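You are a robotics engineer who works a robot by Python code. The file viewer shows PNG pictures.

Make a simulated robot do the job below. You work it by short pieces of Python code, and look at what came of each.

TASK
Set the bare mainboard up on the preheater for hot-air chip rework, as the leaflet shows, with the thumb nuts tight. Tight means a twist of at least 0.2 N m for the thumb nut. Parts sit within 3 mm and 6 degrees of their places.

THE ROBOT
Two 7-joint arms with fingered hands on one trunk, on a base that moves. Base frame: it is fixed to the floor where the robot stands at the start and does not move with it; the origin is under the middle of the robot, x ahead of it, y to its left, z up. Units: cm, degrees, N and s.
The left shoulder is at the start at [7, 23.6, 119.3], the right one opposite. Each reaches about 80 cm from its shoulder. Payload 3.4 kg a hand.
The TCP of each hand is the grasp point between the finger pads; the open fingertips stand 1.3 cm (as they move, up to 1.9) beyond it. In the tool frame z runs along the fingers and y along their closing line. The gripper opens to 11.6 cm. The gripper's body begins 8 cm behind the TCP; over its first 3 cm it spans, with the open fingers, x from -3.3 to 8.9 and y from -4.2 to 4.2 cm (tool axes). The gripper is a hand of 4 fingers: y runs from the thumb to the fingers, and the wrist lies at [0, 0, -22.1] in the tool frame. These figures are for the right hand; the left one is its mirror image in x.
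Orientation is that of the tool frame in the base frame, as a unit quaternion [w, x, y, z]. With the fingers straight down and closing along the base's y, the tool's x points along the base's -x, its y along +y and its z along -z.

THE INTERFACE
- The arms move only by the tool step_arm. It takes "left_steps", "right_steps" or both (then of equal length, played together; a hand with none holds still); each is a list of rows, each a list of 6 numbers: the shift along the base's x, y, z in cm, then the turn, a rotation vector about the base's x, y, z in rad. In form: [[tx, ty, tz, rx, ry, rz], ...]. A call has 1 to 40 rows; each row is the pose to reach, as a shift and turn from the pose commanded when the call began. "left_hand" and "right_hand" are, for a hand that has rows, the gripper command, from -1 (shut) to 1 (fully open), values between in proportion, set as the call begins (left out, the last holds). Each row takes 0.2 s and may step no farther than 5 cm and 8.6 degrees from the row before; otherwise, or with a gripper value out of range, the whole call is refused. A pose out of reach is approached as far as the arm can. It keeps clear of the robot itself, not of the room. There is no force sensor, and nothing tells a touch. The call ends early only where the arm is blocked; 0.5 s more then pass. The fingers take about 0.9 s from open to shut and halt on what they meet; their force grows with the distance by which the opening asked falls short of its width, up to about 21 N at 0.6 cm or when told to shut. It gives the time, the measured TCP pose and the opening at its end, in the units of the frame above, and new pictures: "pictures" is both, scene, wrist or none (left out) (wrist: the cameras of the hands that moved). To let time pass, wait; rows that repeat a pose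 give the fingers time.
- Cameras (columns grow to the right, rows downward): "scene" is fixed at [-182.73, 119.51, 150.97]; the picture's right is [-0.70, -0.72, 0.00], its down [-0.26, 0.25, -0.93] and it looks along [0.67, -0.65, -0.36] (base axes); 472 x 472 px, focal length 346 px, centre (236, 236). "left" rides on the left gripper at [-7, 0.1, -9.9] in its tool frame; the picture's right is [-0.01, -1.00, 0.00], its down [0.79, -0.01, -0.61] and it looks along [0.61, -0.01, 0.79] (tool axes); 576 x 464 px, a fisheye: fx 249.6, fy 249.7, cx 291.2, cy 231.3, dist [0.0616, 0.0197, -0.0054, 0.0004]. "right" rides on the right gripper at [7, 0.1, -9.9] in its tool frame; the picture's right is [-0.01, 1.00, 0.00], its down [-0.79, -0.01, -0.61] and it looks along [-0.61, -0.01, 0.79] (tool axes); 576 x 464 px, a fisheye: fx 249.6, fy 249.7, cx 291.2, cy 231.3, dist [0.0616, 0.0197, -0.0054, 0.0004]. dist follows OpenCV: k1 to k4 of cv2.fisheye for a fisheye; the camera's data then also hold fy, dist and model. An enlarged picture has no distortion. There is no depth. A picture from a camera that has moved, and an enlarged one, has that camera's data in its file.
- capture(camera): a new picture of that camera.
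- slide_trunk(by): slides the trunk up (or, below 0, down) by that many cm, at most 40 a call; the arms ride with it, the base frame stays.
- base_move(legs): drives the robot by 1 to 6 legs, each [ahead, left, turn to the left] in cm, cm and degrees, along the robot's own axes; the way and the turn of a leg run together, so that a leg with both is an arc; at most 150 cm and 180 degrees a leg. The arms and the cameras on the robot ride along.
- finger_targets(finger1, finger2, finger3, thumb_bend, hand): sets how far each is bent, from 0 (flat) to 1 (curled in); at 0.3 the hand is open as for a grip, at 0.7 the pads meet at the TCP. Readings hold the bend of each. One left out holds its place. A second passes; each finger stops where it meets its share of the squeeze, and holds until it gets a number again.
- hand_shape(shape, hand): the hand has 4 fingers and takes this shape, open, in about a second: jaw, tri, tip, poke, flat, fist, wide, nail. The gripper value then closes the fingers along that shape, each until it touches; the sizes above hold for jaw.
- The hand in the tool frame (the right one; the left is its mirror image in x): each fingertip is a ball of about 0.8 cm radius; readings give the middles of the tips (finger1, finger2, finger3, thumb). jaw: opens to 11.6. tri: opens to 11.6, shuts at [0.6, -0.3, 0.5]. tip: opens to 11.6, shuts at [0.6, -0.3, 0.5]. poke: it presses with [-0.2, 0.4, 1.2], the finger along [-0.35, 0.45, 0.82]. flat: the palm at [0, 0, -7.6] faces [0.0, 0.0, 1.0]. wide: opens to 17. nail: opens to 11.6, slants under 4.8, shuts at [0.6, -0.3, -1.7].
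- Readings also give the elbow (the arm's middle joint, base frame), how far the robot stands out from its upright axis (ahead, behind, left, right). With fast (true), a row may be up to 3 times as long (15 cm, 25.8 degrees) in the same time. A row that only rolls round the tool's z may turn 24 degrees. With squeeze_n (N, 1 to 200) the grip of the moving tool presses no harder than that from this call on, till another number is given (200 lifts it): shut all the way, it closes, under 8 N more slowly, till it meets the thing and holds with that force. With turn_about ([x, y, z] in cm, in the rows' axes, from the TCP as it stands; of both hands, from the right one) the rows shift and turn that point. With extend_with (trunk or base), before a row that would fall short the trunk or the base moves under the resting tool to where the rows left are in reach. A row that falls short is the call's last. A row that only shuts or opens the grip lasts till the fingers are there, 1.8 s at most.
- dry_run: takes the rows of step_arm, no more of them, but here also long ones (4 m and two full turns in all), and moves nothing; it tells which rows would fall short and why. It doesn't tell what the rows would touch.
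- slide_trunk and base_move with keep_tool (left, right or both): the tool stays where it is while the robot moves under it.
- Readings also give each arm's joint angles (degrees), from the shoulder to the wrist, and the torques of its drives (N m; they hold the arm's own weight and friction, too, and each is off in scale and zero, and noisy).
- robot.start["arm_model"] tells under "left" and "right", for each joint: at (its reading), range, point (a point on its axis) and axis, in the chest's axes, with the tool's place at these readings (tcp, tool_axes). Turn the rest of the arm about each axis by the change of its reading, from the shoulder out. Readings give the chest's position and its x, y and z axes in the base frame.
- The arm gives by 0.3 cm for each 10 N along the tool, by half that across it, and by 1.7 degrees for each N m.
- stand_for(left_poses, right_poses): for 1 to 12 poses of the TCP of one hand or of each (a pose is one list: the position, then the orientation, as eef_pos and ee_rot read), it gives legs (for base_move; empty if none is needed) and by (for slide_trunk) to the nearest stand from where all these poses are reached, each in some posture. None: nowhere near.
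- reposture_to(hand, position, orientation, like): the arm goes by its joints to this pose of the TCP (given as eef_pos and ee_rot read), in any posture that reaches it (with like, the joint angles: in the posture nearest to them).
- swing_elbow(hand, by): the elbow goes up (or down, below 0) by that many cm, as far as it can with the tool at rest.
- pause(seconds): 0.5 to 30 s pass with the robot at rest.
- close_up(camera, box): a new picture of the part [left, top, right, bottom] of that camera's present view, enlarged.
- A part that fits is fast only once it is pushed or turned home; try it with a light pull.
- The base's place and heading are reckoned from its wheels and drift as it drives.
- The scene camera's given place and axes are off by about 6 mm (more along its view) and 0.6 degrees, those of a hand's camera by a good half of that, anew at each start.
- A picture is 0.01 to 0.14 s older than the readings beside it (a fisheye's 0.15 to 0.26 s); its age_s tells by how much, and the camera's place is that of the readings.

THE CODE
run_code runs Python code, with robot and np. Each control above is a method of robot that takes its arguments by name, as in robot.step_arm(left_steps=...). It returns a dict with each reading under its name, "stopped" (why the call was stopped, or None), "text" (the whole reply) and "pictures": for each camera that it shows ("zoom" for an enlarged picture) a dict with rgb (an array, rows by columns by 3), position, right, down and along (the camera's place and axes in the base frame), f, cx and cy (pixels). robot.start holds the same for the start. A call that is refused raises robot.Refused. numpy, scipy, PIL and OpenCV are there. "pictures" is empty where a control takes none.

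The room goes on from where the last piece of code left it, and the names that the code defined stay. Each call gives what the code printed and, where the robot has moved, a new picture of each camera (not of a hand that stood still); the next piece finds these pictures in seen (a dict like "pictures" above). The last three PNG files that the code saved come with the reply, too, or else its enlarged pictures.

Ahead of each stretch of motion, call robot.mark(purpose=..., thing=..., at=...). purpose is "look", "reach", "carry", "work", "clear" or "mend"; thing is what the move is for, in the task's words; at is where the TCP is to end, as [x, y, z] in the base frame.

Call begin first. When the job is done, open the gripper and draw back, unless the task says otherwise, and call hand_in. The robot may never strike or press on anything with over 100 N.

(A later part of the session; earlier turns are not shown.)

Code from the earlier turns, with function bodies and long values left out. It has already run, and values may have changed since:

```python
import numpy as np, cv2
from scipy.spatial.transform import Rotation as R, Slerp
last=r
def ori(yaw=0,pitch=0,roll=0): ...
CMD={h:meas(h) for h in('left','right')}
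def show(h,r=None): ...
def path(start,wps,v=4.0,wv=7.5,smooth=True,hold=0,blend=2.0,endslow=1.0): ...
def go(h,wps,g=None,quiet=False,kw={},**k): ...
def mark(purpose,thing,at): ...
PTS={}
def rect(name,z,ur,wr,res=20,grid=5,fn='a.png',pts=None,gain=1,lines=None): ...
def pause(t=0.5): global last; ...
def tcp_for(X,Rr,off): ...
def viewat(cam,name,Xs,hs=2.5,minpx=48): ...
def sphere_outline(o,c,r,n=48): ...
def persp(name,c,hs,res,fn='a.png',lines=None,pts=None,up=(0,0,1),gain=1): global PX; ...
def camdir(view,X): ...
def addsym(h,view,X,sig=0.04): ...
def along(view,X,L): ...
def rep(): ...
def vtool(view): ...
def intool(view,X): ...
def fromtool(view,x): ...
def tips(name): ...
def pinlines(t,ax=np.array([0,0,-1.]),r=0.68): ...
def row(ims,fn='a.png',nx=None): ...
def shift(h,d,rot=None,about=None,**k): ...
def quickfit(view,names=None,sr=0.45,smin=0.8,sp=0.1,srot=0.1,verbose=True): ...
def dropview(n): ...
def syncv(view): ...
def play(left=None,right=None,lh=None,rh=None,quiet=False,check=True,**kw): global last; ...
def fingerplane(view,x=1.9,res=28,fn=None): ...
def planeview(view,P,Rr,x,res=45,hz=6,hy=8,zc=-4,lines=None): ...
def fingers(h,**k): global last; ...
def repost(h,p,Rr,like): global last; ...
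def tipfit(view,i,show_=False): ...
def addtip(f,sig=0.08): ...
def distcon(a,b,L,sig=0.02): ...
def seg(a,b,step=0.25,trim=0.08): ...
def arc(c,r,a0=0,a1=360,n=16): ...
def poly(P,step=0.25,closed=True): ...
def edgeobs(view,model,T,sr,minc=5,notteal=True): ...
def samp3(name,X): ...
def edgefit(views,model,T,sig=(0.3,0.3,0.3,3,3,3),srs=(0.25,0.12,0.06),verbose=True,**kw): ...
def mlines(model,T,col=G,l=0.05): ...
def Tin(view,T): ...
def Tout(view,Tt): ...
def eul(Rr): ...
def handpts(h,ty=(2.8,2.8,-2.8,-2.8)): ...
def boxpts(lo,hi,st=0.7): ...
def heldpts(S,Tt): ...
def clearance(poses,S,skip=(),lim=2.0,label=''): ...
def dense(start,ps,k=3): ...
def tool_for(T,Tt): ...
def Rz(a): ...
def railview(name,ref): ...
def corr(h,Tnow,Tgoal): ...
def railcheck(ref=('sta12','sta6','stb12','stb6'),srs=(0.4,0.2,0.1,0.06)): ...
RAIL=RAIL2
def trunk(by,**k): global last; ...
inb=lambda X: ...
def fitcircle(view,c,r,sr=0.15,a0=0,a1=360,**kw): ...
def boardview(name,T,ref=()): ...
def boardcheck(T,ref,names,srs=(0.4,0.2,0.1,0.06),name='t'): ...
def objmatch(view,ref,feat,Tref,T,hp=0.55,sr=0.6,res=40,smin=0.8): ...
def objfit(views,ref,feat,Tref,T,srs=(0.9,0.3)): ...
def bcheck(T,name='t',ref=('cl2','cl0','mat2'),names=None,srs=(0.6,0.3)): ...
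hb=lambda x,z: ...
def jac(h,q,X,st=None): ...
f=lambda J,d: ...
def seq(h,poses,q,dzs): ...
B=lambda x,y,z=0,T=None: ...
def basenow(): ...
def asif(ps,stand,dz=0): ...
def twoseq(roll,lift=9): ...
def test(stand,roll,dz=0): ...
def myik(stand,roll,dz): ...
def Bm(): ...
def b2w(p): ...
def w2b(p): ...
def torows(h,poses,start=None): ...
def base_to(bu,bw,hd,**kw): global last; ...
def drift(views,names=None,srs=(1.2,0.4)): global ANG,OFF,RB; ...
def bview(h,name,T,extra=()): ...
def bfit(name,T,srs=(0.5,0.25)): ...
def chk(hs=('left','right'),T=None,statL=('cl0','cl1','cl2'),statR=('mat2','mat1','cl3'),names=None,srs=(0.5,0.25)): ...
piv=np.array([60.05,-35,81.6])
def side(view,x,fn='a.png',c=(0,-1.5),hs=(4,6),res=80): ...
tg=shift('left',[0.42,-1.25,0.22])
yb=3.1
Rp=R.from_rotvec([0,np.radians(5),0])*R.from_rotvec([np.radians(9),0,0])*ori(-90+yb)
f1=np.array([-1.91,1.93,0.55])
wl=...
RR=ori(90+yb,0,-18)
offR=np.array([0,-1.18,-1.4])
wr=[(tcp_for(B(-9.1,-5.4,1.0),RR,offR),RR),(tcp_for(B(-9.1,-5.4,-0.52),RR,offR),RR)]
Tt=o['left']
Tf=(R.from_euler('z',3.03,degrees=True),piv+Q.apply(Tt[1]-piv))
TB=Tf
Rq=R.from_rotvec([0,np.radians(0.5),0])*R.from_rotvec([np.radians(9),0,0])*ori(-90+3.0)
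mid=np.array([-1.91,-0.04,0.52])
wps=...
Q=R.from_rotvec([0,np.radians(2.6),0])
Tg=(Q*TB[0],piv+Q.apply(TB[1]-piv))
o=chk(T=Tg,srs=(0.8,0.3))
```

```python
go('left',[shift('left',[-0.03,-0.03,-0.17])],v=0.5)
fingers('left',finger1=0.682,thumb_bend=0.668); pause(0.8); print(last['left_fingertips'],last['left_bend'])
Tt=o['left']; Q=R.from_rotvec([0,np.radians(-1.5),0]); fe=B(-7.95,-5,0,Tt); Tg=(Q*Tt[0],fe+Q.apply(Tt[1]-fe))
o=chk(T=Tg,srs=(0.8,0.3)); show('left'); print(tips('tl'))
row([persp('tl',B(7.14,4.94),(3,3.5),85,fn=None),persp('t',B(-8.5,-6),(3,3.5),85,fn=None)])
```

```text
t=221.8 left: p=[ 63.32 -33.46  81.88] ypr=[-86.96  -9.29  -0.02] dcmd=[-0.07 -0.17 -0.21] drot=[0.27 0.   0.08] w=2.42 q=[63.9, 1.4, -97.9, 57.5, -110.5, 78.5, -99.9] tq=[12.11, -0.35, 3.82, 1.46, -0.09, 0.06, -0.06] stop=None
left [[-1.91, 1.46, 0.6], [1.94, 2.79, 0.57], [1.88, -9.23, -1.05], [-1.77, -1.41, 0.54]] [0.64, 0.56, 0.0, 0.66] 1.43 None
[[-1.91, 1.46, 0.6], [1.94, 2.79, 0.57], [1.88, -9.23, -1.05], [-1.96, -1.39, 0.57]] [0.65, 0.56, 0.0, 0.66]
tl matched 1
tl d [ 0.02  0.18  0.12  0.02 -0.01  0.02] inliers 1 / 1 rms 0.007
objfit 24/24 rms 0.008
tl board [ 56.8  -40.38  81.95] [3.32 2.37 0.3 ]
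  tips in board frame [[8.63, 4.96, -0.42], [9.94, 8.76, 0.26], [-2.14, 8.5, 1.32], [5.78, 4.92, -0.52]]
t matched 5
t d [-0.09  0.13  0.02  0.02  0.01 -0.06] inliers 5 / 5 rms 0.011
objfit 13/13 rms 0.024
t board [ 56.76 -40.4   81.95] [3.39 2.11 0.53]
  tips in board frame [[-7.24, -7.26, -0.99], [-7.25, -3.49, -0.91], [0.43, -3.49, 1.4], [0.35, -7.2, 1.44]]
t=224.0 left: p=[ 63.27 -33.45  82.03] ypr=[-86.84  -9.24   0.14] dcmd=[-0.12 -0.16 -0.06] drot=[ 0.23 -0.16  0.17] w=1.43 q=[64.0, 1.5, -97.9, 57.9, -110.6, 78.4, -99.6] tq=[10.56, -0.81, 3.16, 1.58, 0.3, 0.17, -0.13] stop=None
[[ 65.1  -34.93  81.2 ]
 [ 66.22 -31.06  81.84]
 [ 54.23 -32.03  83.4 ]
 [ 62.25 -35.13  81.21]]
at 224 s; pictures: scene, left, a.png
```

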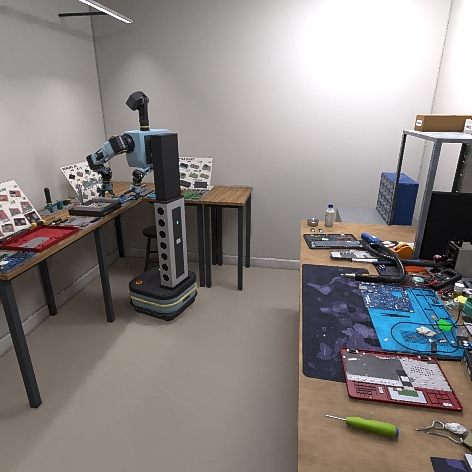

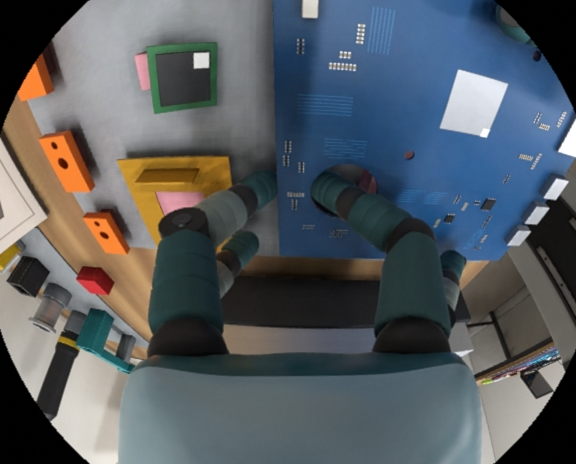

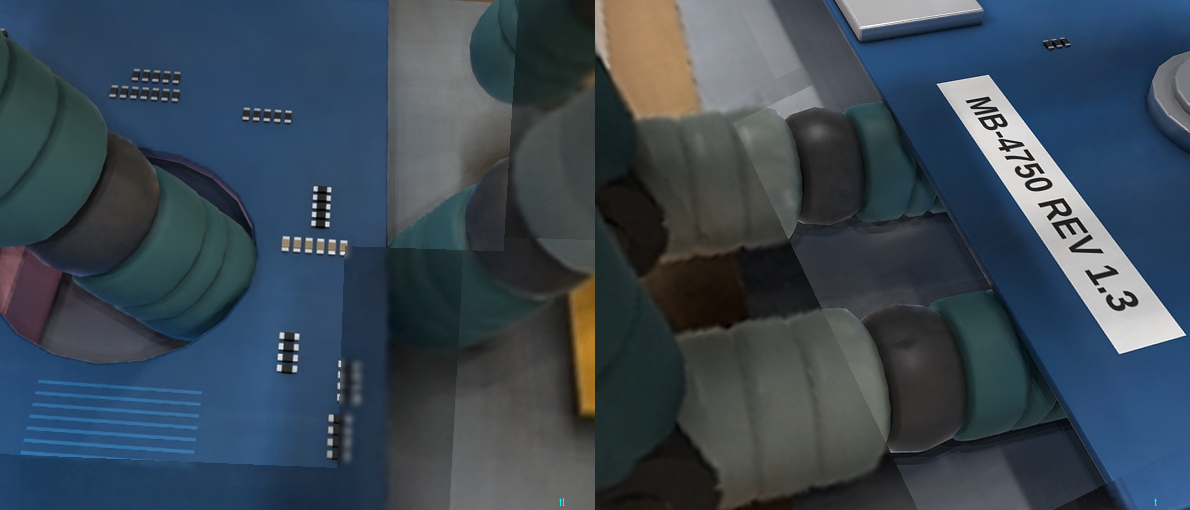

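```python
PL,QL=CMD['left']; PR,QR=CMD['right']
mark('carry','mainboard',PL+[0,0,1.5])
ss=[0.1,0.3,0.55,0.8,0.95,1]
psL=[(PL+[0,0,0.55*s],QL) for s in(0.25,0.65,1)]+[(PL+[0,0,0.55+1.0*s],QL) for s in ss]
psR=[(PR,QR)]*3+[(PR+[0,0,1.0*s],QR) for s in ss]
play(left=psL,right=psR); pause(0.5); print(last['left_fingertips'],last['left_bend'])
Tg=(R.from_euler('z',3.3,degrees=True),np.array([56.7,-40.4,83.3]))
o=chk(T=Tg,srs=(0.8,0.3))
row([persp('tl',B(7.14,4.94,0,Tg),(3,3.5),85,fn=None),persp('t',B(-8.5,-6,0,Tg),(3,3.5),85,fn=None)])
```

```text
t=226.5 left: p=[ 63.27 -33.51  83.49] ypr=[-86.95  -9.33   0.08] dcmd=[-0.11 -0.22 -0.15] drot=[ 0.33 -0.1   0.07] w=1.39 q=[65.4, 2.5, -97.3, 60.4, -109.8, 80.2, -98.9] tq=[12.81, -0.88, 4.33, 1.24, -0.11, 0.17, -0.09] stop=None
t=226.5 right: p=[ 49.01 -46.6   80.52] ypr=[ 93.3   -0.09 -17.65] dcmd=[-0.09 -0.28 -0.01] drot=[-0.11  0.34  0.2 ] w=6.45 q=[45.5, 52.0, -95.4, 117.1, -152.5, 60.6, 64.0] tq=[7.86, 3.19, 4.33, 3.5, -0.12, -0.33, -0.22] stop=None
[[-1.98, 1.58, 0.69], [1.94, 2.79, 0.57], [1.88, -9.23, -1.05], [-1.95, -1.27, 0.5]] [0.64, 0.56, 0.0, 0.67]
tl matched 3
tl d [-0.07  0.05  0.22  0.02 -0.01  0.01] inliers 3 / 3 rms 0.009
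objfit 23/23 rms 0.008
tl board [ 56.81 -40.41  83.06] [3.53 2.26 1.4 ]
  tips in board frame [[8.71, 4.82, -0.34], [9.91, 8.68, 0.37], [-2.17, 8.46, 1.46], [5.85, 4.84, -0.27]]
t matched 5
t d [ 0.06  0.13  0.06  0.01 -0.01 -0.07] inliers 5 / 5 rms 0.009
objfit 11/11 rms 0.023
t board [ 56.78 -40.38  83.08] [3.47 2.67 1.84]
  tips in board frame [[-7.33, -7.38, -1.0], [-7.12, -3.6, -0.82], [0.34, -3.52, 1.39], [0.25, -7.22, 1.48]]
at 227 s; pictures: scene, right, left, a.png
```

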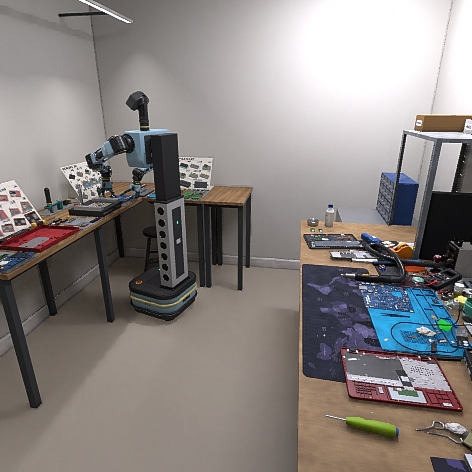

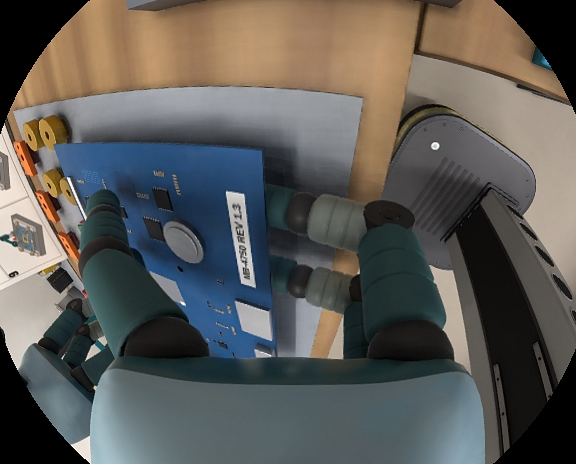

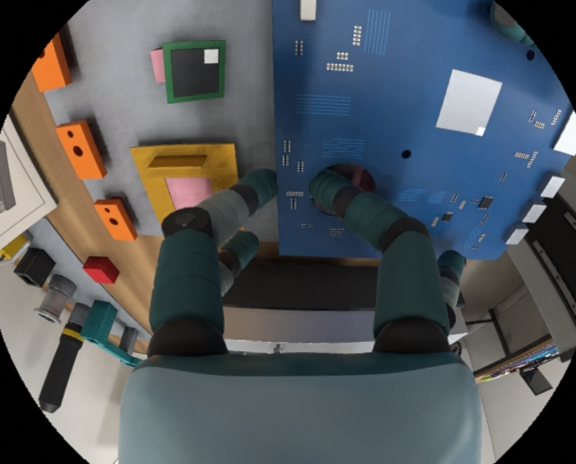

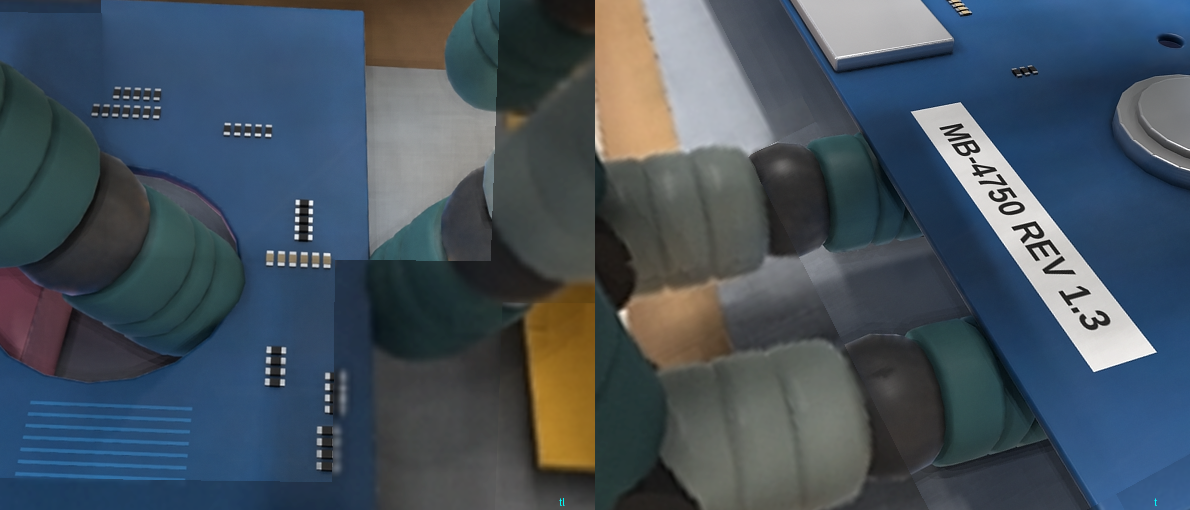

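```python
print(last['right_fingertips'],last['right_bend'])
T1=o['left']; T1r=o['right']; A1=Tin('tl',T1); A1r=Tin('t',T1r)
pause(1.5); print(last['left_fingertips'],last['left_bend'],last['right_fingertips'])
o=chk(T=T1,srs=(0.5,0.25))
A2=Tin('tl',o['left']); A2r=Tin('t',o['right'])
for nm,a,b in(('L',A1,A2),('R',A1r,A2r)):
    for x in([7.14,4.94,0],[-7.95,-3.6,0],[-7.95,-7.3,0]): print(nm,x,(b[0].apply(x)+b[1])-(a[0].apply(x)+a[1]))
show('left');show('right')
side('tl',-1.95,c=(0,-0.5),hs=(3,4),res=100)
```

```text
[[1.88, -1.18, -1.36], [-1.89, -1.47, -1.57], [-1.92, -9.23, -1.05], [1.78, -9.15, -1.05]] [0.84, 0.85, 0.0, 0.12]
[[-1.98, 1.58, 0.69], [1.94, 2.79, 0.57], [1.88, -9.23, -1.05], [-1.95, -1.27, 0.5]] [0.64, 0.56, 0.0, 0.67] [[1.88, -1.18, -1.36], [-1.86, -1.6, -1.45], [-1.92, -9.23, -1.05], [1.78, -9.15, -1.05]]
tl matched 3
tl d [-0.07  0.05  0.23  0.02 -0.02  0.01] inliers 3 / 3 rms 0.009
objfit 25/25 rms 0.007
tl board [ 56.9  -40.49  83.05] [ 4.34  0.99 -0.14]
  tips in board frame [[8.69, 4.79, -0.39], [9.96, 8.62, 0.4], [-2.09, 8.54, 1.75], [5.84, 4.85, -0.25]]
t matched 5
t d [ 0.05  0.12  0.07  0.01 -0.01 -0.06] inliers 5 / 5 rms 0.011
objfit 7/10 rms 0.011
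t board [ 56.9  -40.39  83.02] [ 4.63  1.13 -0.29]
  tips in board frame [[-7.64, -7.16, -1.02], [-7.18, -3.44, -0.78], [0.16, -3.56, 1.31], [0.0, -7.25, 1.26]]
L [7.14, 4.94, 0] [ 0.01  0.01 -0.01]
L [-7.95, -3.6, 0] [-0.21  0.13  0.06]
L [-7.95, -7.3, 0] [-0.2   0.19 -0.04]
R [7.14, 4.94, 0] [-0.13 -0.01  0.06]
R [-7.95, -3.6, 0] [ 0.18 -0.15  0.2 ]
R [-7.95, -7.3, 0] [ 0.18 -0.27  0.09]
t=228.5 left: p=[ 63.28 -33.5   83.48] ypr=[-86.84  -9.24   0.14] dcmd=[-0.11 -0.22 -0.16] drot=[ 0.23 -0.16  0.17] w=1.38 q=[65.4, 2.5, -97.3, 60.4, -109.8, 80.2, -98.9] tq=[12.78, -0.88, 4.41, 1.57, 0.05, 0.11, -0.12] stop=None
t=228.5 right: p=[ 48.99 -46.63  80.52] ypr=[ 93.43   0.05 -17.71] dcmd=[-0.12 -0.32 -0.01] drot=[0.03 0.29 0.33] w=6.39 q=[45.5, 52.0, -95.4, 117.2, -152.5, 60.6, 64.0] tq=[8.55, 2.45, 5.05, 3.29, -0.26, -0.34, -0.15] stop=None
at 228 s; pictures: scene, a.png
```

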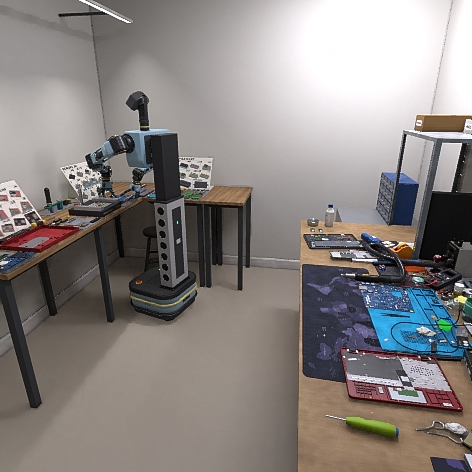

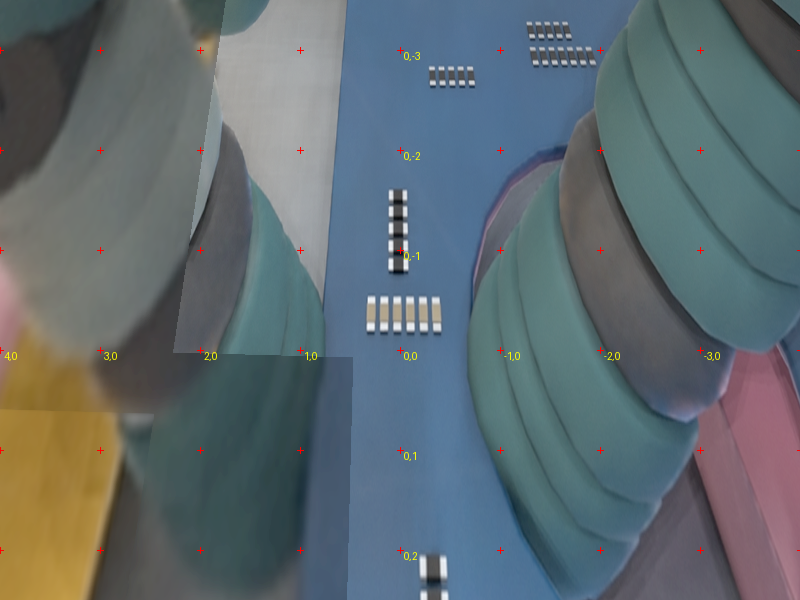

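```python
for i in range(2):
    pause(1.0); print(last['left_fingertips'][0],last['left_fingertips'][3],last['right_fingertips'][:2],last['right_bend'])
    o=chk(T=o['left'],srs=(0.5,0.25))
    if min(o['right'][0].inv().apply(t-o['right'][1])[0] for t in tips('t')[:2])<-7.85: break
row([persp('tl',B(7.14,4.94,0,Tg),(3,3.5),85,fn=None),persp('t',B(-8.5,-6,0,Tg),(3,3.5),85,fn=None)])
```

```text
[-1.98, 1.58, 0.69] [-1.95, -1.27, 0.5] [[1.88, -1.18, -1.36], [-1.98, -1.23, -1.29]] [0.84, 0.84, 0.0, 0.12]
tl matched 3
tl d [-0.07  0.05  0.23  0.02 -0.01  0.01] inliers 3 / 3 rms 0.009
objfit 20/20 rms 0.007
tl board [ 56.9 -40.5  83. ] [ 4.49 -0.73 -2.21]
  tips in board frame [[8.68, 4.8, -0.44], [9.99, 8.59, 0.45], [-2.02, 8.48, 2.16], [5.83, 4.85, -0.21]]
t matched 5
t d [ 0.06  0.13  0.07  0.01 -0.01 -0.07] inliers 5 / 5 rms 0.009
objfit 12/13 rms 0.022
t board [ 56.87 -40.47  83.05] [ 4.43 -0.93 -2.35]
  tips in board frame [[-7.59, -7.07, -1.03], [-7.45, -3.21, -0.93], [0.28, -3.51, 1.15], [0.13, -7.21, 0.97]]
[-1.93, 1.47, 0.78] [-1.95, -1.27, 0.5] [[1.88, -1.18, -1.36], [-1.92, -0.83, -1.28]] [0.84, 0.82, 0.0, 0.12]
tl matched 2
tl d [-0.04  0.09  0.19  0.03 -0.01  0.01] inliers 2 / 2 rms 0.014
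objfit 24/24 rms 0.007
tl board [ 56.95 -40.52  82.97] [ 4.72 -0.16 -1.38]
  tips in board frame [[8.58, 4.87, -0.5], [10.01, 8.6, 0.42], [-2.02, 8.57, 2.02], [5.84, 4.87, -0.23]]
t matched 5
t d [ 0.05  0.12  0.07  0.01 -0.01 -0.06] inliers 5 / 5 rms 0.009
objfit 12/13 rms 0.022
t board [ 56.89 -40.53  83.07] [ 4.73 -0.02 -1.08]
  tips in board frame [[-7.64, -7.0, -1.01], [-7.85, -3.19, -1.12], [0.22, -3.43, 1.21], [0.05, -7.13, 1.12]]
at 230 s; pictures: scene, a.png
```

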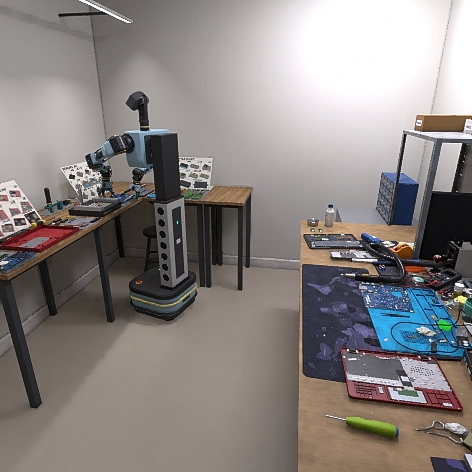

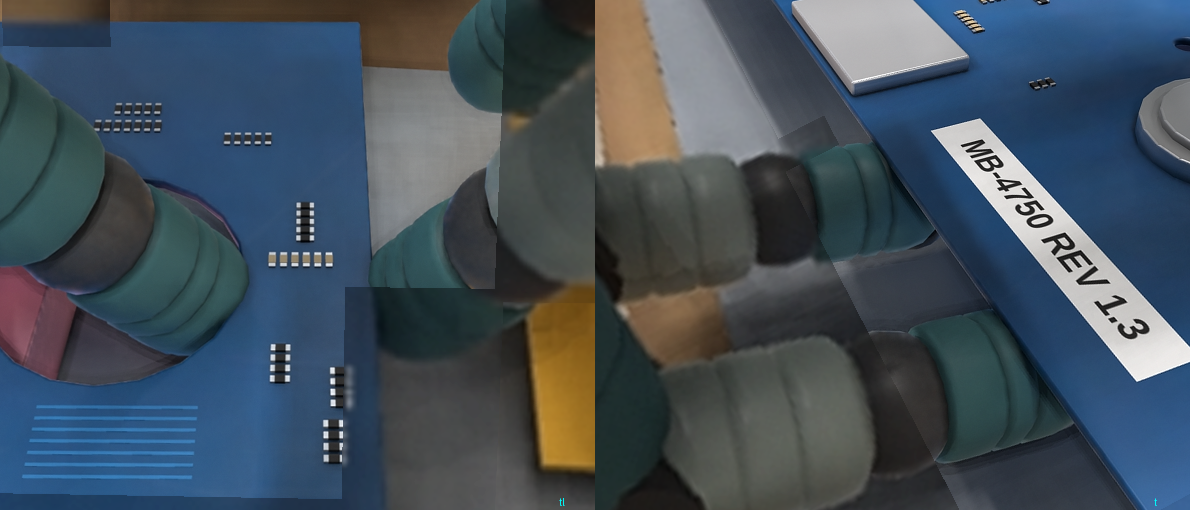

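```python
PL,QL=CMD['left']; PR,QR=CMD['right']; T0=o['left']
dv=T0[0].apply([1.35,0.5,0]); dv[2]=0
psL=[(PL+[0,0,z],QL) for z in(0.15,0.4,0.6,0.7,0.7,0.7)]
psR=[(PR+[0,0,z]+dv*s,QR) for z,s in zip((0.15,0.4,0.6,0.7,0.7,0.7),(0.1,0.3,0.55,0.8,0.95,1))]
play(left=psL,right=psR); pause(0.5); print(last['left_fingertips'][0],last['left_fingertips'][3],last['right_fingertips'][:2],last['right_bend'])
Tg=(R.from_euler('z',5.5,degrees=True),T0[1]+[0.15,-0.1,0.7])
o=chk(T=Tg,srs=(0.9,0.3))
row([persp('tl',B(7.14,4.94,0,Tg),(3,3.5),85,fn=None),persp('t',B(-8.5,-6,0,Tg),(3,3.5),85,fn=None)])
```

```text
t=232.3 left: p=[ 63.29 -33.64  84.25] ypr=[-86.84  -9.24   0.14] dcmd=[-0.09 -0.35 -0.09] drot=[ 0.23 -0.16  0.17] w=1.33 q=[66.4, 3.4, -96.9, 62.4, -109.4, 81.3, -98.1] tq=[12.58, -1.09, 4.58, 1.31, 0.02, 0.11, -0.12] stop=None
t=232.3 right: p=[ 50.28 -45.92  81.22] ypr=[ 93.42  -0.01 -17.86] dcmd=[-0.13 -0.22 -0.01] drot=[-0.01  0.14  0.32] w=6.41 q=[48.4, 50.3, -96.1, 116.5, -150.0, 61.6, 64.0] tq=[8.59, 1.69, 5.09, 3.3, -0.21, -0.32, -0.1] stop=None
[-1.86, 1.54, 0.78] [-1.95, -1.27, 0.5] [[1.97, -1.23, -1.28], [-1.95, -1.08, -1.52]] [0.83, 0.84, 0.0, 0.12]
tl matched 4
tl d [ 0.04  0.17  0.14  0.02 -0.02  0.01] inliers 3 / 4 rms 0.007
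objfit 19/19 rms 0.008
tl board [ 57.05 -40.71  83.91] [6.38 3.3  3.32]
  tips in board frame [[8.67, 4.86, -0.45], [10.08, 8.54, 0.24], [-2.01, 8.98, 1.11], [5.84, 4.9, -0.35]]
t matched 4
t d [-0.06  0.01 -0.01 -0.01  0.    0.02] inliers 4 / 4 rms 0.010
objfit 17/17 rms 0.021
t board [ 57.1  -40.74  83.9 ] [6.47 3.39 3.71]
  tips in board frame [[-6.45, -6.35, -1.12], [-6.47, -2.42, -1.19], [1.29, -2.72, 1.34], [0.9, -6.44, 1.56]]
at 233 s; pictures: scene, right, left, a.png
```

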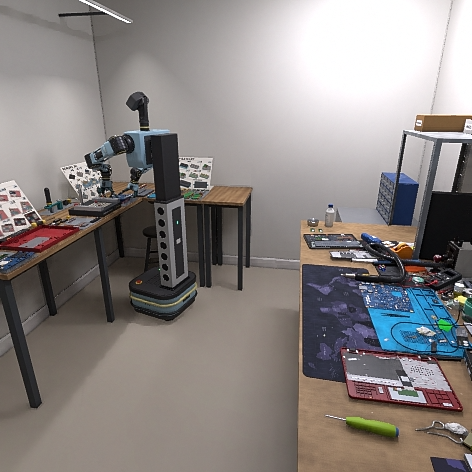

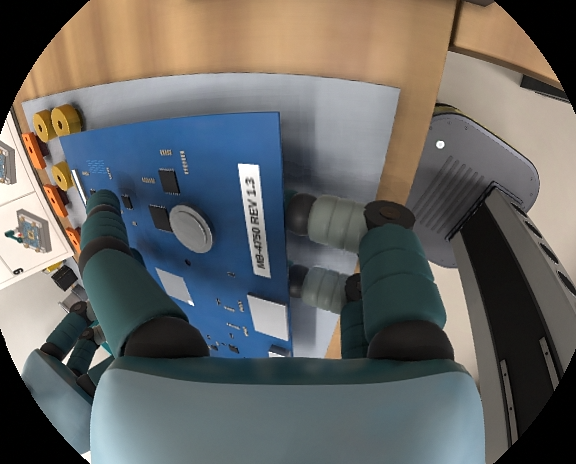

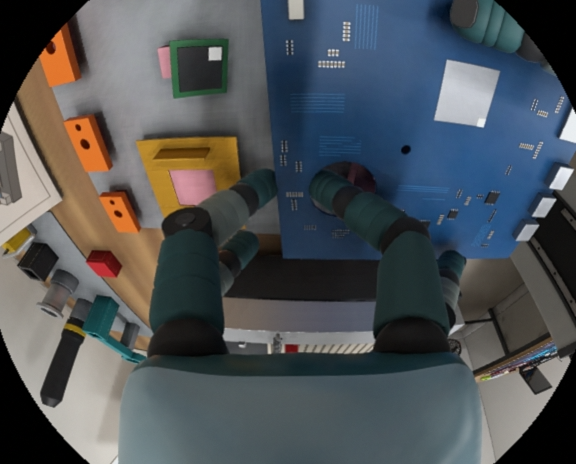

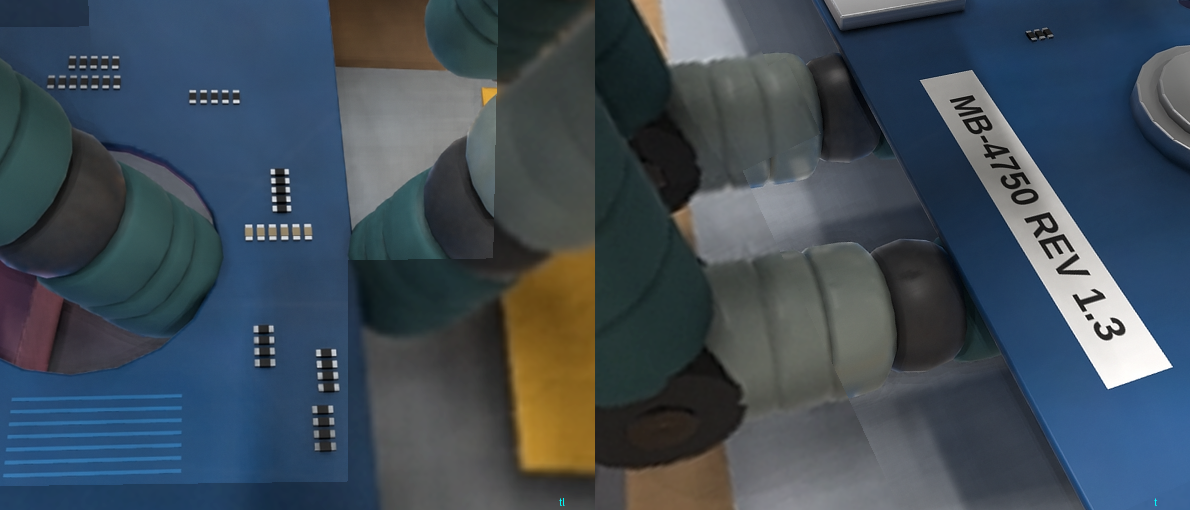

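```python
syncv('tl'); syncv('t')
Rb=lambda y:R.from_euler('z',y,degrees=True)
F0=(np.array([57.07,-40.72,83.9]),Rb(6.4))
def both(F0,wps,extraR=(0,0,0),**k):
    fs=path(F0,wps,**k); out={}
    for h in('left','right'):
        P,Q=CMD[h]; p=F0[1].inv().apply(P-F0[0]); q=F0[1].inv()*Q
        out[h]=[(f[0]+f[1].apply(p)+(np.array(extraR)*min(1,(i+1)/min(8,len(fs))) if h=='right' else 0),f[1]*q) for i,f in enumerate(fs)]
    return out,fs
wps=[([56.7,-40.5,88],Rb(5.5)),([56.2,-38,91.8],Rb(4.5)),([56.2,-15.2,91.8],Rb(0.5)),([58.3,-12.5,91.3],Rb(0.16))]
ps,fs=both(F0,wps,extraR=(0,0,-0.3),v=1.2,blend=2.0,endslow=2); print(len(fs))
clearance(ps['left'],handpts('left',(1.55,2.8,-9.2,-1.27)),label='L')
SR=handpts('right',(0.5,0.5,-9.2,-9.2)); SR=np.r_[SR[28:],[[x,y,z,0.95] for x in(1.9,-1.9) for y,z in((-1.2,-1.4),(0.5,-2),(2,-2.6),(3.4,-3.2))]]
clearance(ps['right'],SR,label='R')
BP=np.array([[x,y,z,0] for x in np.linspace(-7.95,7.95,33) for y in np.linspace(-9.93,9.93,41) for z in(-0.16-0.058*x+0.06*y,)])
clearance(fs,BP,label='board')
print(robot.dry_run(left_steps=torows('left',ps['left']),right_steps=torows('right',ps['right']))['text'][:300])
```

```text
sync left [ 63.47 -33.28  84.31] [-86.97  -9.29   0.02] d [ 0.09  0.01 -0.03] [ 0.28 -0.04  0.06]
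sync right [ 50.42 -45.78  81.16] [ 93.32   0.05 -17.8 ] d [ 0.01 -0.08 -0.08] [0.04 0.2  0.22]
33
L clearances (cm,row): {'sFR': (1.53, 15), 'post': (0.82, 23)}
R clearances (cm,row): {}
board clearances (cm,row): {'sFR': (1.25, 29), 'sNR': (1.86, 30)}
every row is in reach
left fingertips at the last pose, as now bent (base frame): [[58.7, 32.3, 90.7], [57.8, 36.1, 91.5], [47.8, 29.5, 93.1], [56.4, 30.8, 90.9]]
right fingertips at the last pose, as now bent (base frame): [[53.0, 14.6, 89.9], [50.8, 17.7, 90.1], [57.4, 21.9, 92.2], [59.3, 18.7, 92
at 233 s; pictures: scene
```

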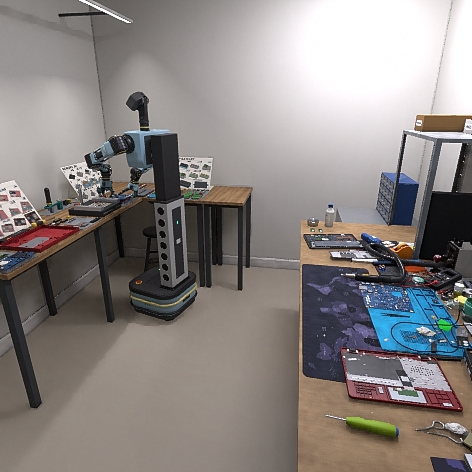

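```python
wps=[([56.6,-40.5,88],Rb(5.5)),([55.8,-38,91.8],Rb(4.5)),([55.8,-14.5,91.8],Rb(0.5)),([58.3,-12.5,91.0],Rb(0.16))]
ps,fs=both(F0,wps,extraR=(0,0,-0.3),v=1.15,blend=2.0,endslow=2); print(len(fs))
clearance(ps['left'],handpts('left',(1.55,2.8,-9.2,-1.27)),label='L')
mark('carry','mainboard',ps['left'][-1][0]-[0,0,4.1])
play(left=ps['left'],right=ps['right']); pause(0.5); print(last['left_fingertips'],last['right_fingertips'][:2],last['right_bend'])
Tg=(R.from_euler('ZYX',[0.2,2,2.5],degrees=True),np.array([58.3,-12.5,90.9]))
bview('left','tl',Tg,[PTS['sFL'],PTS['sNL'],[68.3,-7.2,84.5],[66.5,-2.5,87]]); bview('right','t',Tg,[PTS['sFR'],PTS['sNR'],[50,-22.5,87],[48.4,-24,86.9]])
o={'left':bfit('tl',Tg,(1.0,0.3))}; o['right']=bfit('t',o['left'],(0.6,0.3))
```

```text
34
L clearances (cm,row): {'sFR': (1.52, 16), 'post': (1.24, 24)}
t=241.4 left: p=[65.38 -5.99 91.52] ypr=[-93.29  -9.08  -0.17] dcmd=[-0.09 -0.19  0.11] drot=[-0.2   0.2  -0.05] w=1.25 q=[72.1, 60.8, -95.2, 110.6, -110.0, 82.2, -114.8] tq=[9.68, 2.76, 5.26, 1.34, -0.06, 0.14, -0.1] stop=None
t=241.4 right: p=[ 51.13 -16.96  88.03] ypr=[ 86.66  -0.09 -17.66] dcmd=[-0.01 -0.16  0.07] drot=[-0.14  0.14 -0.42] w=6.12 q=[52.0, -6.7, -97.7, 93.1, -145.6, 90.3, 90.5] tq=[8.97, -3.94, 5.67, 3.4, -0.24, 0.02, -0.11] stop=None
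[[-1.86, 1.54, 0.78], [1.94, 2.79, 0.57], [1.9, -9.19, -1.16], [-1.95, -1.27, 0.5]] [[1.91, -0.66, -0.93], [-1.91, -1.14, -1.44]] [0.8, 0.84, 0.0, 0.12]
objfit 19/19 rms 0.012
tl board [ 58.55 -13.12  90.72] [4.13 2.55 8.67]
  tips in board frame [[8.7, 4.74, -0.59], [10.38, 8.36, -0.25], [-1.59, 9.76, 0.8], [5.89, 4.99, -0.47]]
objfit 17/17 rms 0.024
t board [ 58.6  -12.99  90.65] [4.01 2.25 8.21]
  tips in board frame [[-7.47, -5.4, -1.14], [-6.71, -1.59, -1.03], [0.97, -2.23, 1.47], [0.32, -5.95, 1.95]]
at 242 s; pictures: scene, right, left, 1600_zoom.png, 1601_zoom.png, 1602_zoom.png
```

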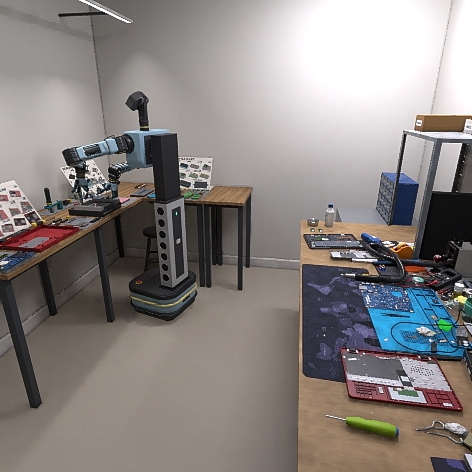

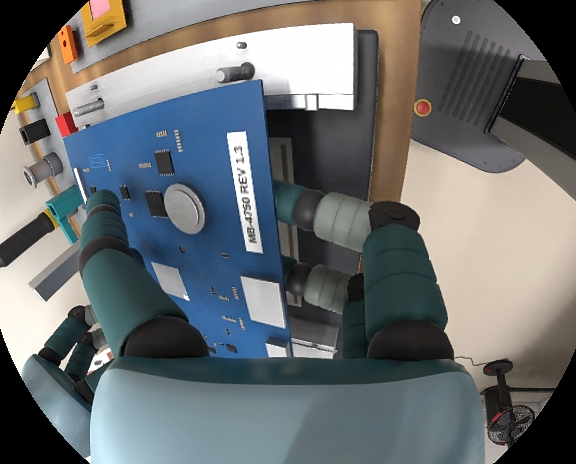

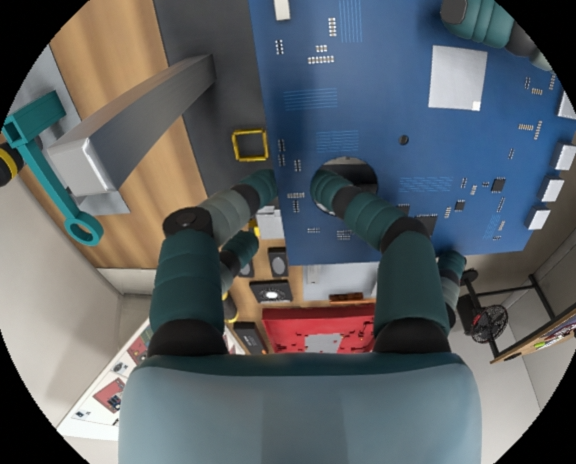

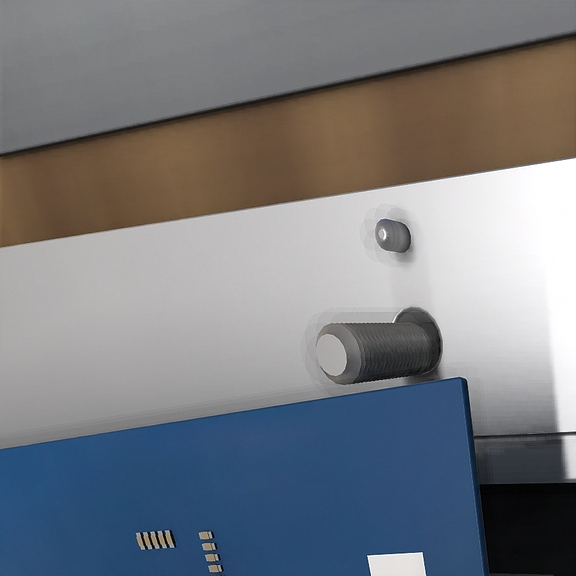

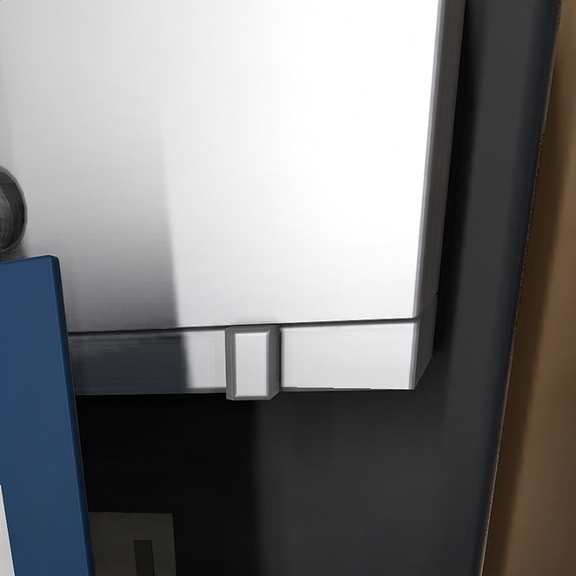

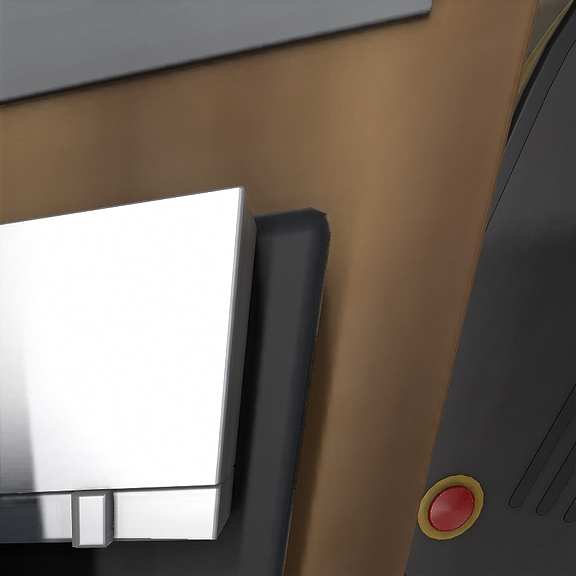

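```python
Tn=(R.from_euler('ZYX',[4.07,2.4,8.45],degrees=True),np.array([58.57,-13.0,90.68])); print(eul(Tn[0]),eul(o['left'][0]))
F0=(Tn[1],Tn[0]); Rg=R.from_euler('ZYX',[0.16,0.8,2.5],degrees=True)
ps,fs=both(F0,[([58.42,-12.47,90.5],Rg),([58.42,-12.47,88.7],Rg)],v=0.6,wv=1.5,blend=0.2,endslow=1.5); print(len(fs))
clearance(ps['left'],handpts('left',(1.55,2.8,-9.2,-1.27)),label='L')
play(left=ps['left'],right=ps['right']); pause(0.5); print(last['left_fingertips'],last['right_fingertips'][:2],last['right_bend'])
Tg=(Rg,np.array([58.42,-12.47,88.7]))
def look2(Tg,srs=(1.0,0.3)):
    bview('right','t',Tg,[PTS['sFR'],PTS['sNR'],[50,-22.5,87],[48.4,-24,86.9],[58,-23,87],[66.5,-22.3,87]]); bview('left','tl',Tg,[PTS['sFL'],PTS['sNL'],[68.3,-7.2,84.5],[66.5,-2.5,87],[70,-12,84.5]])
    o={'left':bfit('tl',Tg,srs)}; o['right']=bfit('t',o['left'],(0.6,0.3)); return o
o=look2(Tg)
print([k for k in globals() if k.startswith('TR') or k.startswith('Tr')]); print(len(RAIL),np.array([m[0] for m in RAIL]).min(0),np.array([m[0] for m in RAIL]).max(0))
```

```text
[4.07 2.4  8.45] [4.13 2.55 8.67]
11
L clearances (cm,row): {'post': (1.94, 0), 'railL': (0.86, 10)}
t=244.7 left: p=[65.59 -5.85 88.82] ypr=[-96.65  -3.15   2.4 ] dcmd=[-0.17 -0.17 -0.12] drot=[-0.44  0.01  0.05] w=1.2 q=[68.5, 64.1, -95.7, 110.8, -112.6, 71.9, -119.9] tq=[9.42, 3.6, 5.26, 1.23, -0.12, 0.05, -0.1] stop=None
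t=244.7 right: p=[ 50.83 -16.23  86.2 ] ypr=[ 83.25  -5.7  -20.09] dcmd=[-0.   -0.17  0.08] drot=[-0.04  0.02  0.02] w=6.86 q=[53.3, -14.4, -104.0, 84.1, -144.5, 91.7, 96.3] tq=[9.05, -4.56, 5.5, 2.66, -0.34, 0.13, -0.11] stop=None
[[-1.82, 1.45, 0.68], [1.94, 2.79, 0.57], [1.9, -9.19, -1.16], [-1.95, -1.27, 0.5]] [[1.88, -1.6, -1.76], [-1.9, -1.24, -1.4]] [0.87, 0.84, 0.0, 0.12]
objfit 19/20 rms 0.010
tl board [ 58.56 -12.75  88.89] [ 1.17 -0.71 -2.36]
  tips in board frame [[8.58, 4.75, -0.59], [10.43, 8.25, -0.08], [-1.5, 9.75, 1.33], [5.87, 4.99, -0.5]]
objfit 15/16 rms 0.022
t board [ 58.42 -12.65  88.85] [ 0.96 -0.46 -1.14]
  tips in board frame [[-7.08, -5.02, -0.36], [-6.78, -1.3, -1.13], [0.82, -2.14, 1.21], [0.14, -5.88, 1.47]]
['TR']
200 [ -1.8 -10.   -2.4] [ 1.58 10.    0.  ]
at 245 s; pictures: scene, right, left, 1632_zoom.png, 1633_zoom.png, 1634_zoom.png
```

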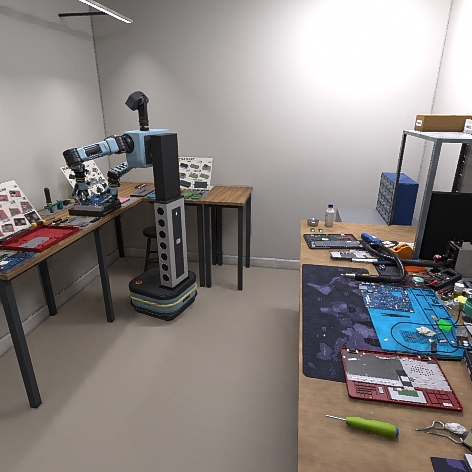

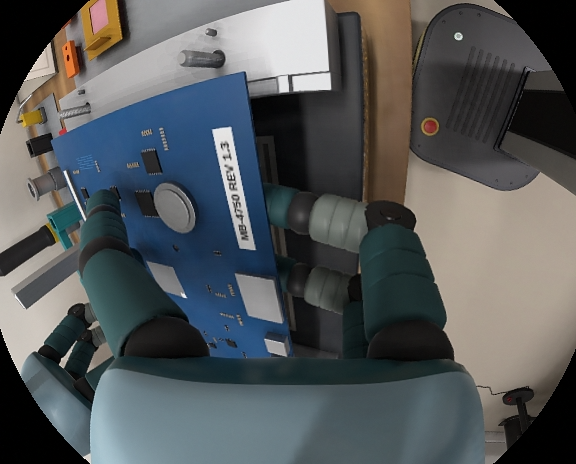

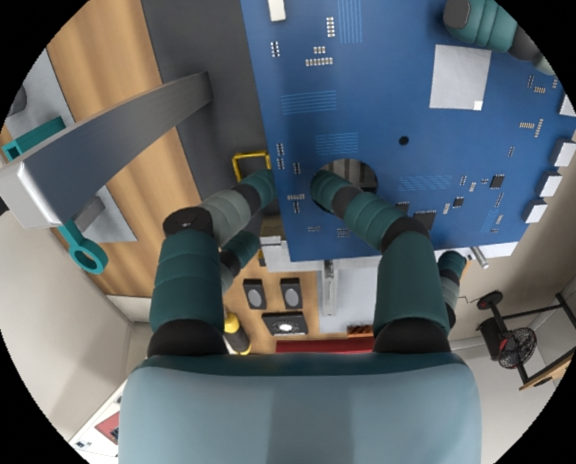

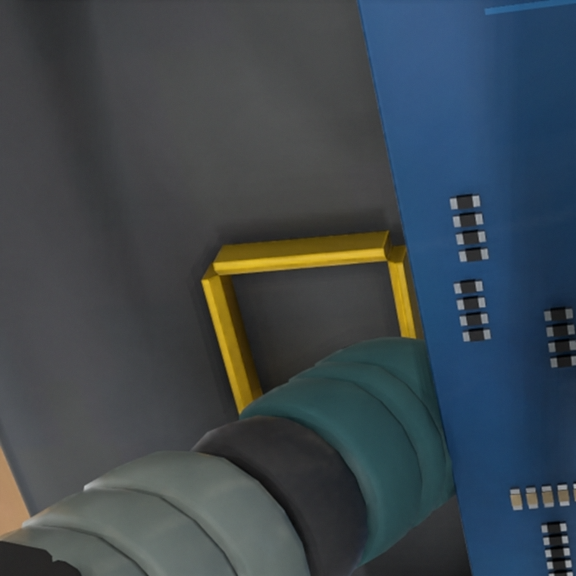

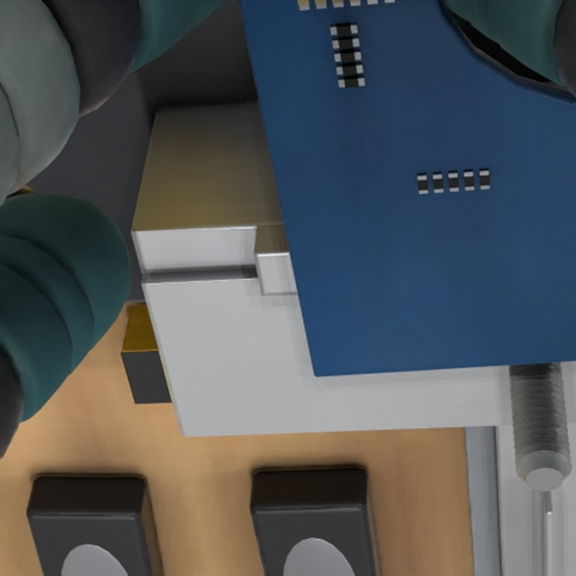

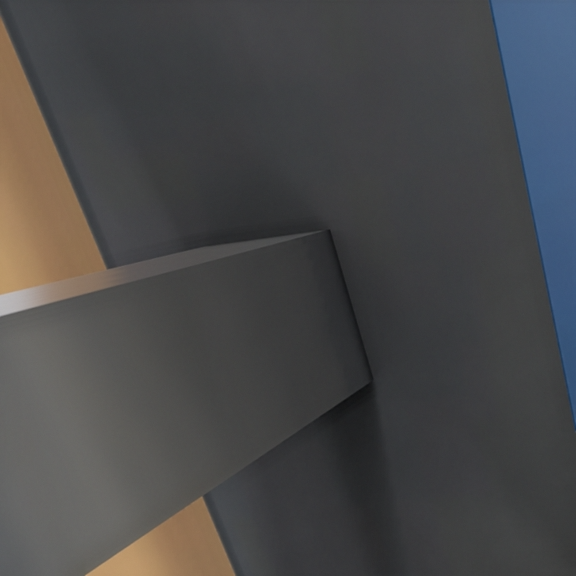

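```python
TRL=(Rb(90.16),np.array([58.39,-1.29,86.87])); TRR=(Rb(-89.84),np.array([58.42,-23.71,86.87]))
def regrail(v,T0):
    T=edgefit(v,RAIL,T0,sig=(0.25,0.25,0.12,0.1,0.1,0.15),srs=(0.3,0.15,0.07)); return T[1]-T0[1],T
dL,Tl=regrail('tl',TRL); dR,Tr=regrail('t',TRR); print(dL,dR)
print('board L',o['left'][1]-dL,'board R',o['right'][1]-dR)
row([persp('tl',[66,-2,86.8],(3,3.5),85,fn=None,lines=mlines(RAIL,Tl)),persp('t',[51,-23,86.8],(3,3.5),85,fn=None,lines=mlines(RAIL,Tr))])
```

```text
edgefit dx [ 0.01 -0.07 -0.02 -0.   -0.03  0.04] +- [0.01 0.02 0.01 0.1  0.08 0.1 ] inl 59/61/200 rms 0.010
edgefit dx [ 0.02 -0.06 -0.01 -0.01 -0.02 -0.07] +- [0.01 0.01 0.02 0.1  0.08 0.05] inl 106/123/200 rms 0.012
[ 0.01 -0.07 -0.02] [ 0.02 -0.06 -0.01]
board L [ 58.54 -12.68  88.91] board R [ 58.4  -12.59  88.87]
at 245 s; pictures: a.png
```

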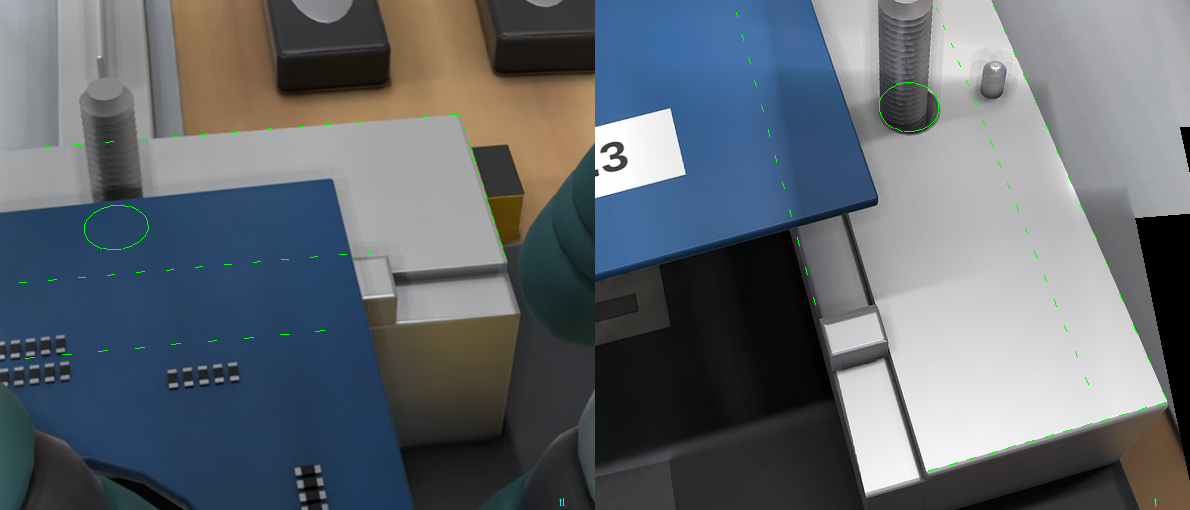

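```python
def reg2(Tg,srs=(0.7,0.3)):
    o=look2(Tg,srs); dL,Tl=regrail('tl',TRL); dR,Tr=regrail('t',TRR)
    out={'left':(o['left'][0],o['left'][1]-dL),'right':(o['right'][0],o['right'][1]-dR)}
    for h,T in out.items(): print(h,T[1],eul(T[0]),'corners FL,FR,NR,NL',np.round([B(x,y,0,T) for x,y in((7.95,9.93),(7.95,-9.93),(-7.95,-9.93),(-7.95,9.93))],2).tolist())
    return out,Tl,Tr
TGOAL=(Rb(0.16),np.array([58.42,-12.48,86.85])); print('goal',np.round([B(x,y,0,TGOAL) for x,y in((7.95,9.93),(7.95,-9.93),(-7.95,-9.93),(-7.95,9.93))],2).tolist())
F0=(np.array([58.47,-12.63,88.89]),Rb(1.05))
ps,fs=both(F0,[([58.42,-12.48,88.5],Rb(0.1)),([58.42,-12.48,87.85],Rb(0.1))],v=0.4,wv=0.8,blend=0.1); print(len(fs))
play(left=ps['left'],right=ps['right']); pause(0.5); print(last['left_fingertips'],last['right_fingertips'][:2],last['right_bend'])
o,Tl,Tr=reg2((Rb(0.2),np.array([58.42,-12.48,87.85])))
row([persp('tl',[66,-2,86.8],(3,3.5),85,fn=None),persp('t',[51,-23,86.8],(3,3.5),85,fn=None)])
```

```text
goal [[66.34, -2.53, 86.85], [66.4, -22.39, 86.85], [50.5, -22.43, 86.85], [50.44, -2.57, 86.85]]
5
t=246.9 left: p=[65.51 -5.83 87.88] ypr=[-97.57  -3.27   2.31] dcmd=[-0.32 -0.18 -0.02] drot=[-0.31  0.08  0.08] w=1.19 q=[67.4, 63.3, -96.2, 109.4, -113.4, 70.5, -120.7] tq=[8.45, 3.84, 4.96, 1.86, 0.1, 0.07, -0.1] stop=None
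t=246.9 right: p=[ 50.56 -16.06  85.18] ypr=[ 81.97  -5.86 -19.99] dcmd=[-0.17 -0.28  0.1 ] drot=[-0.18  0.14 -0.32] w=6.01 q=[52.1, -15.3, -104.8, 81.7, -145.1, 90.8, 97.2] tq=[7.67, -4.8, 5.21, 2.54, -0.33, 0.13, -0.04] stop=None
[[-1.82, 1.45, 0.68], [1.94, 2.79, 0.57], [1.9, -9.19, -1.16], [-1.86, -1.14, 0.61]] [[1.92, -0.63, -0.79], [-1.88, -1.22, -1.35]] [0.8, 0.84, 0.0, 0.11]
objfit 23/24 rms 0.010
tl board [ 58.45 -12.68  87.78] [ 0.26 -0.27  0.32]
  tips in board frame [[8.6, 4.75, -0.63], [10.44, 8.28, -0.29], [-1.5, 9.83, 1.0], [6.03, 5.07, -0.66]]
objfit 15/16 rms 0.022
t board [ 58.29 -12.47  87.76] [ 0.14 -1.32 -1.98]
  tips in board frame [[-7.64, -5.02, -1.54], [-6.72, -1.27, -1.09], [0.93, -2.15, 1.15], [0.23, -5.89, 1.37]]
edgefit dx [ 0.05 -0.08  0.1   0.01 -0.03  0.04] +- [0.01 0.02 0.01 0.1  0.07 0.09] inl 85/94/200 rms 0.009
edgefit dx [ 0.02  0.04 -0.02 -0.01 -0.01 -0.02] +- [0.01 0.01 0.02 0.1  0.08 0.06] inl 101/111/200 rms 0.010
left [ 58.4  -12.6   87.68] [ 0.26 -0.27  0.32] corners FL,FR,NR,NL [[66.31, -2.63, 87.77], [66.4, -22.49, 87.66], [50.5, -22.56, 87.59], [50.41, -2.7, 87.7]]
right [ 58.27 -12.51  87.78] [ 0.14 -1.32 -1.98] corners FL,FR,NR,NL [[66.2, -2.57, 87.62], [66.23, -22.41, 88.3], [50.34, -22.45, 87.94], [50.31, -2.6, 87.25]]
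at 247 s; pictures: scene, right, left, a.png
```

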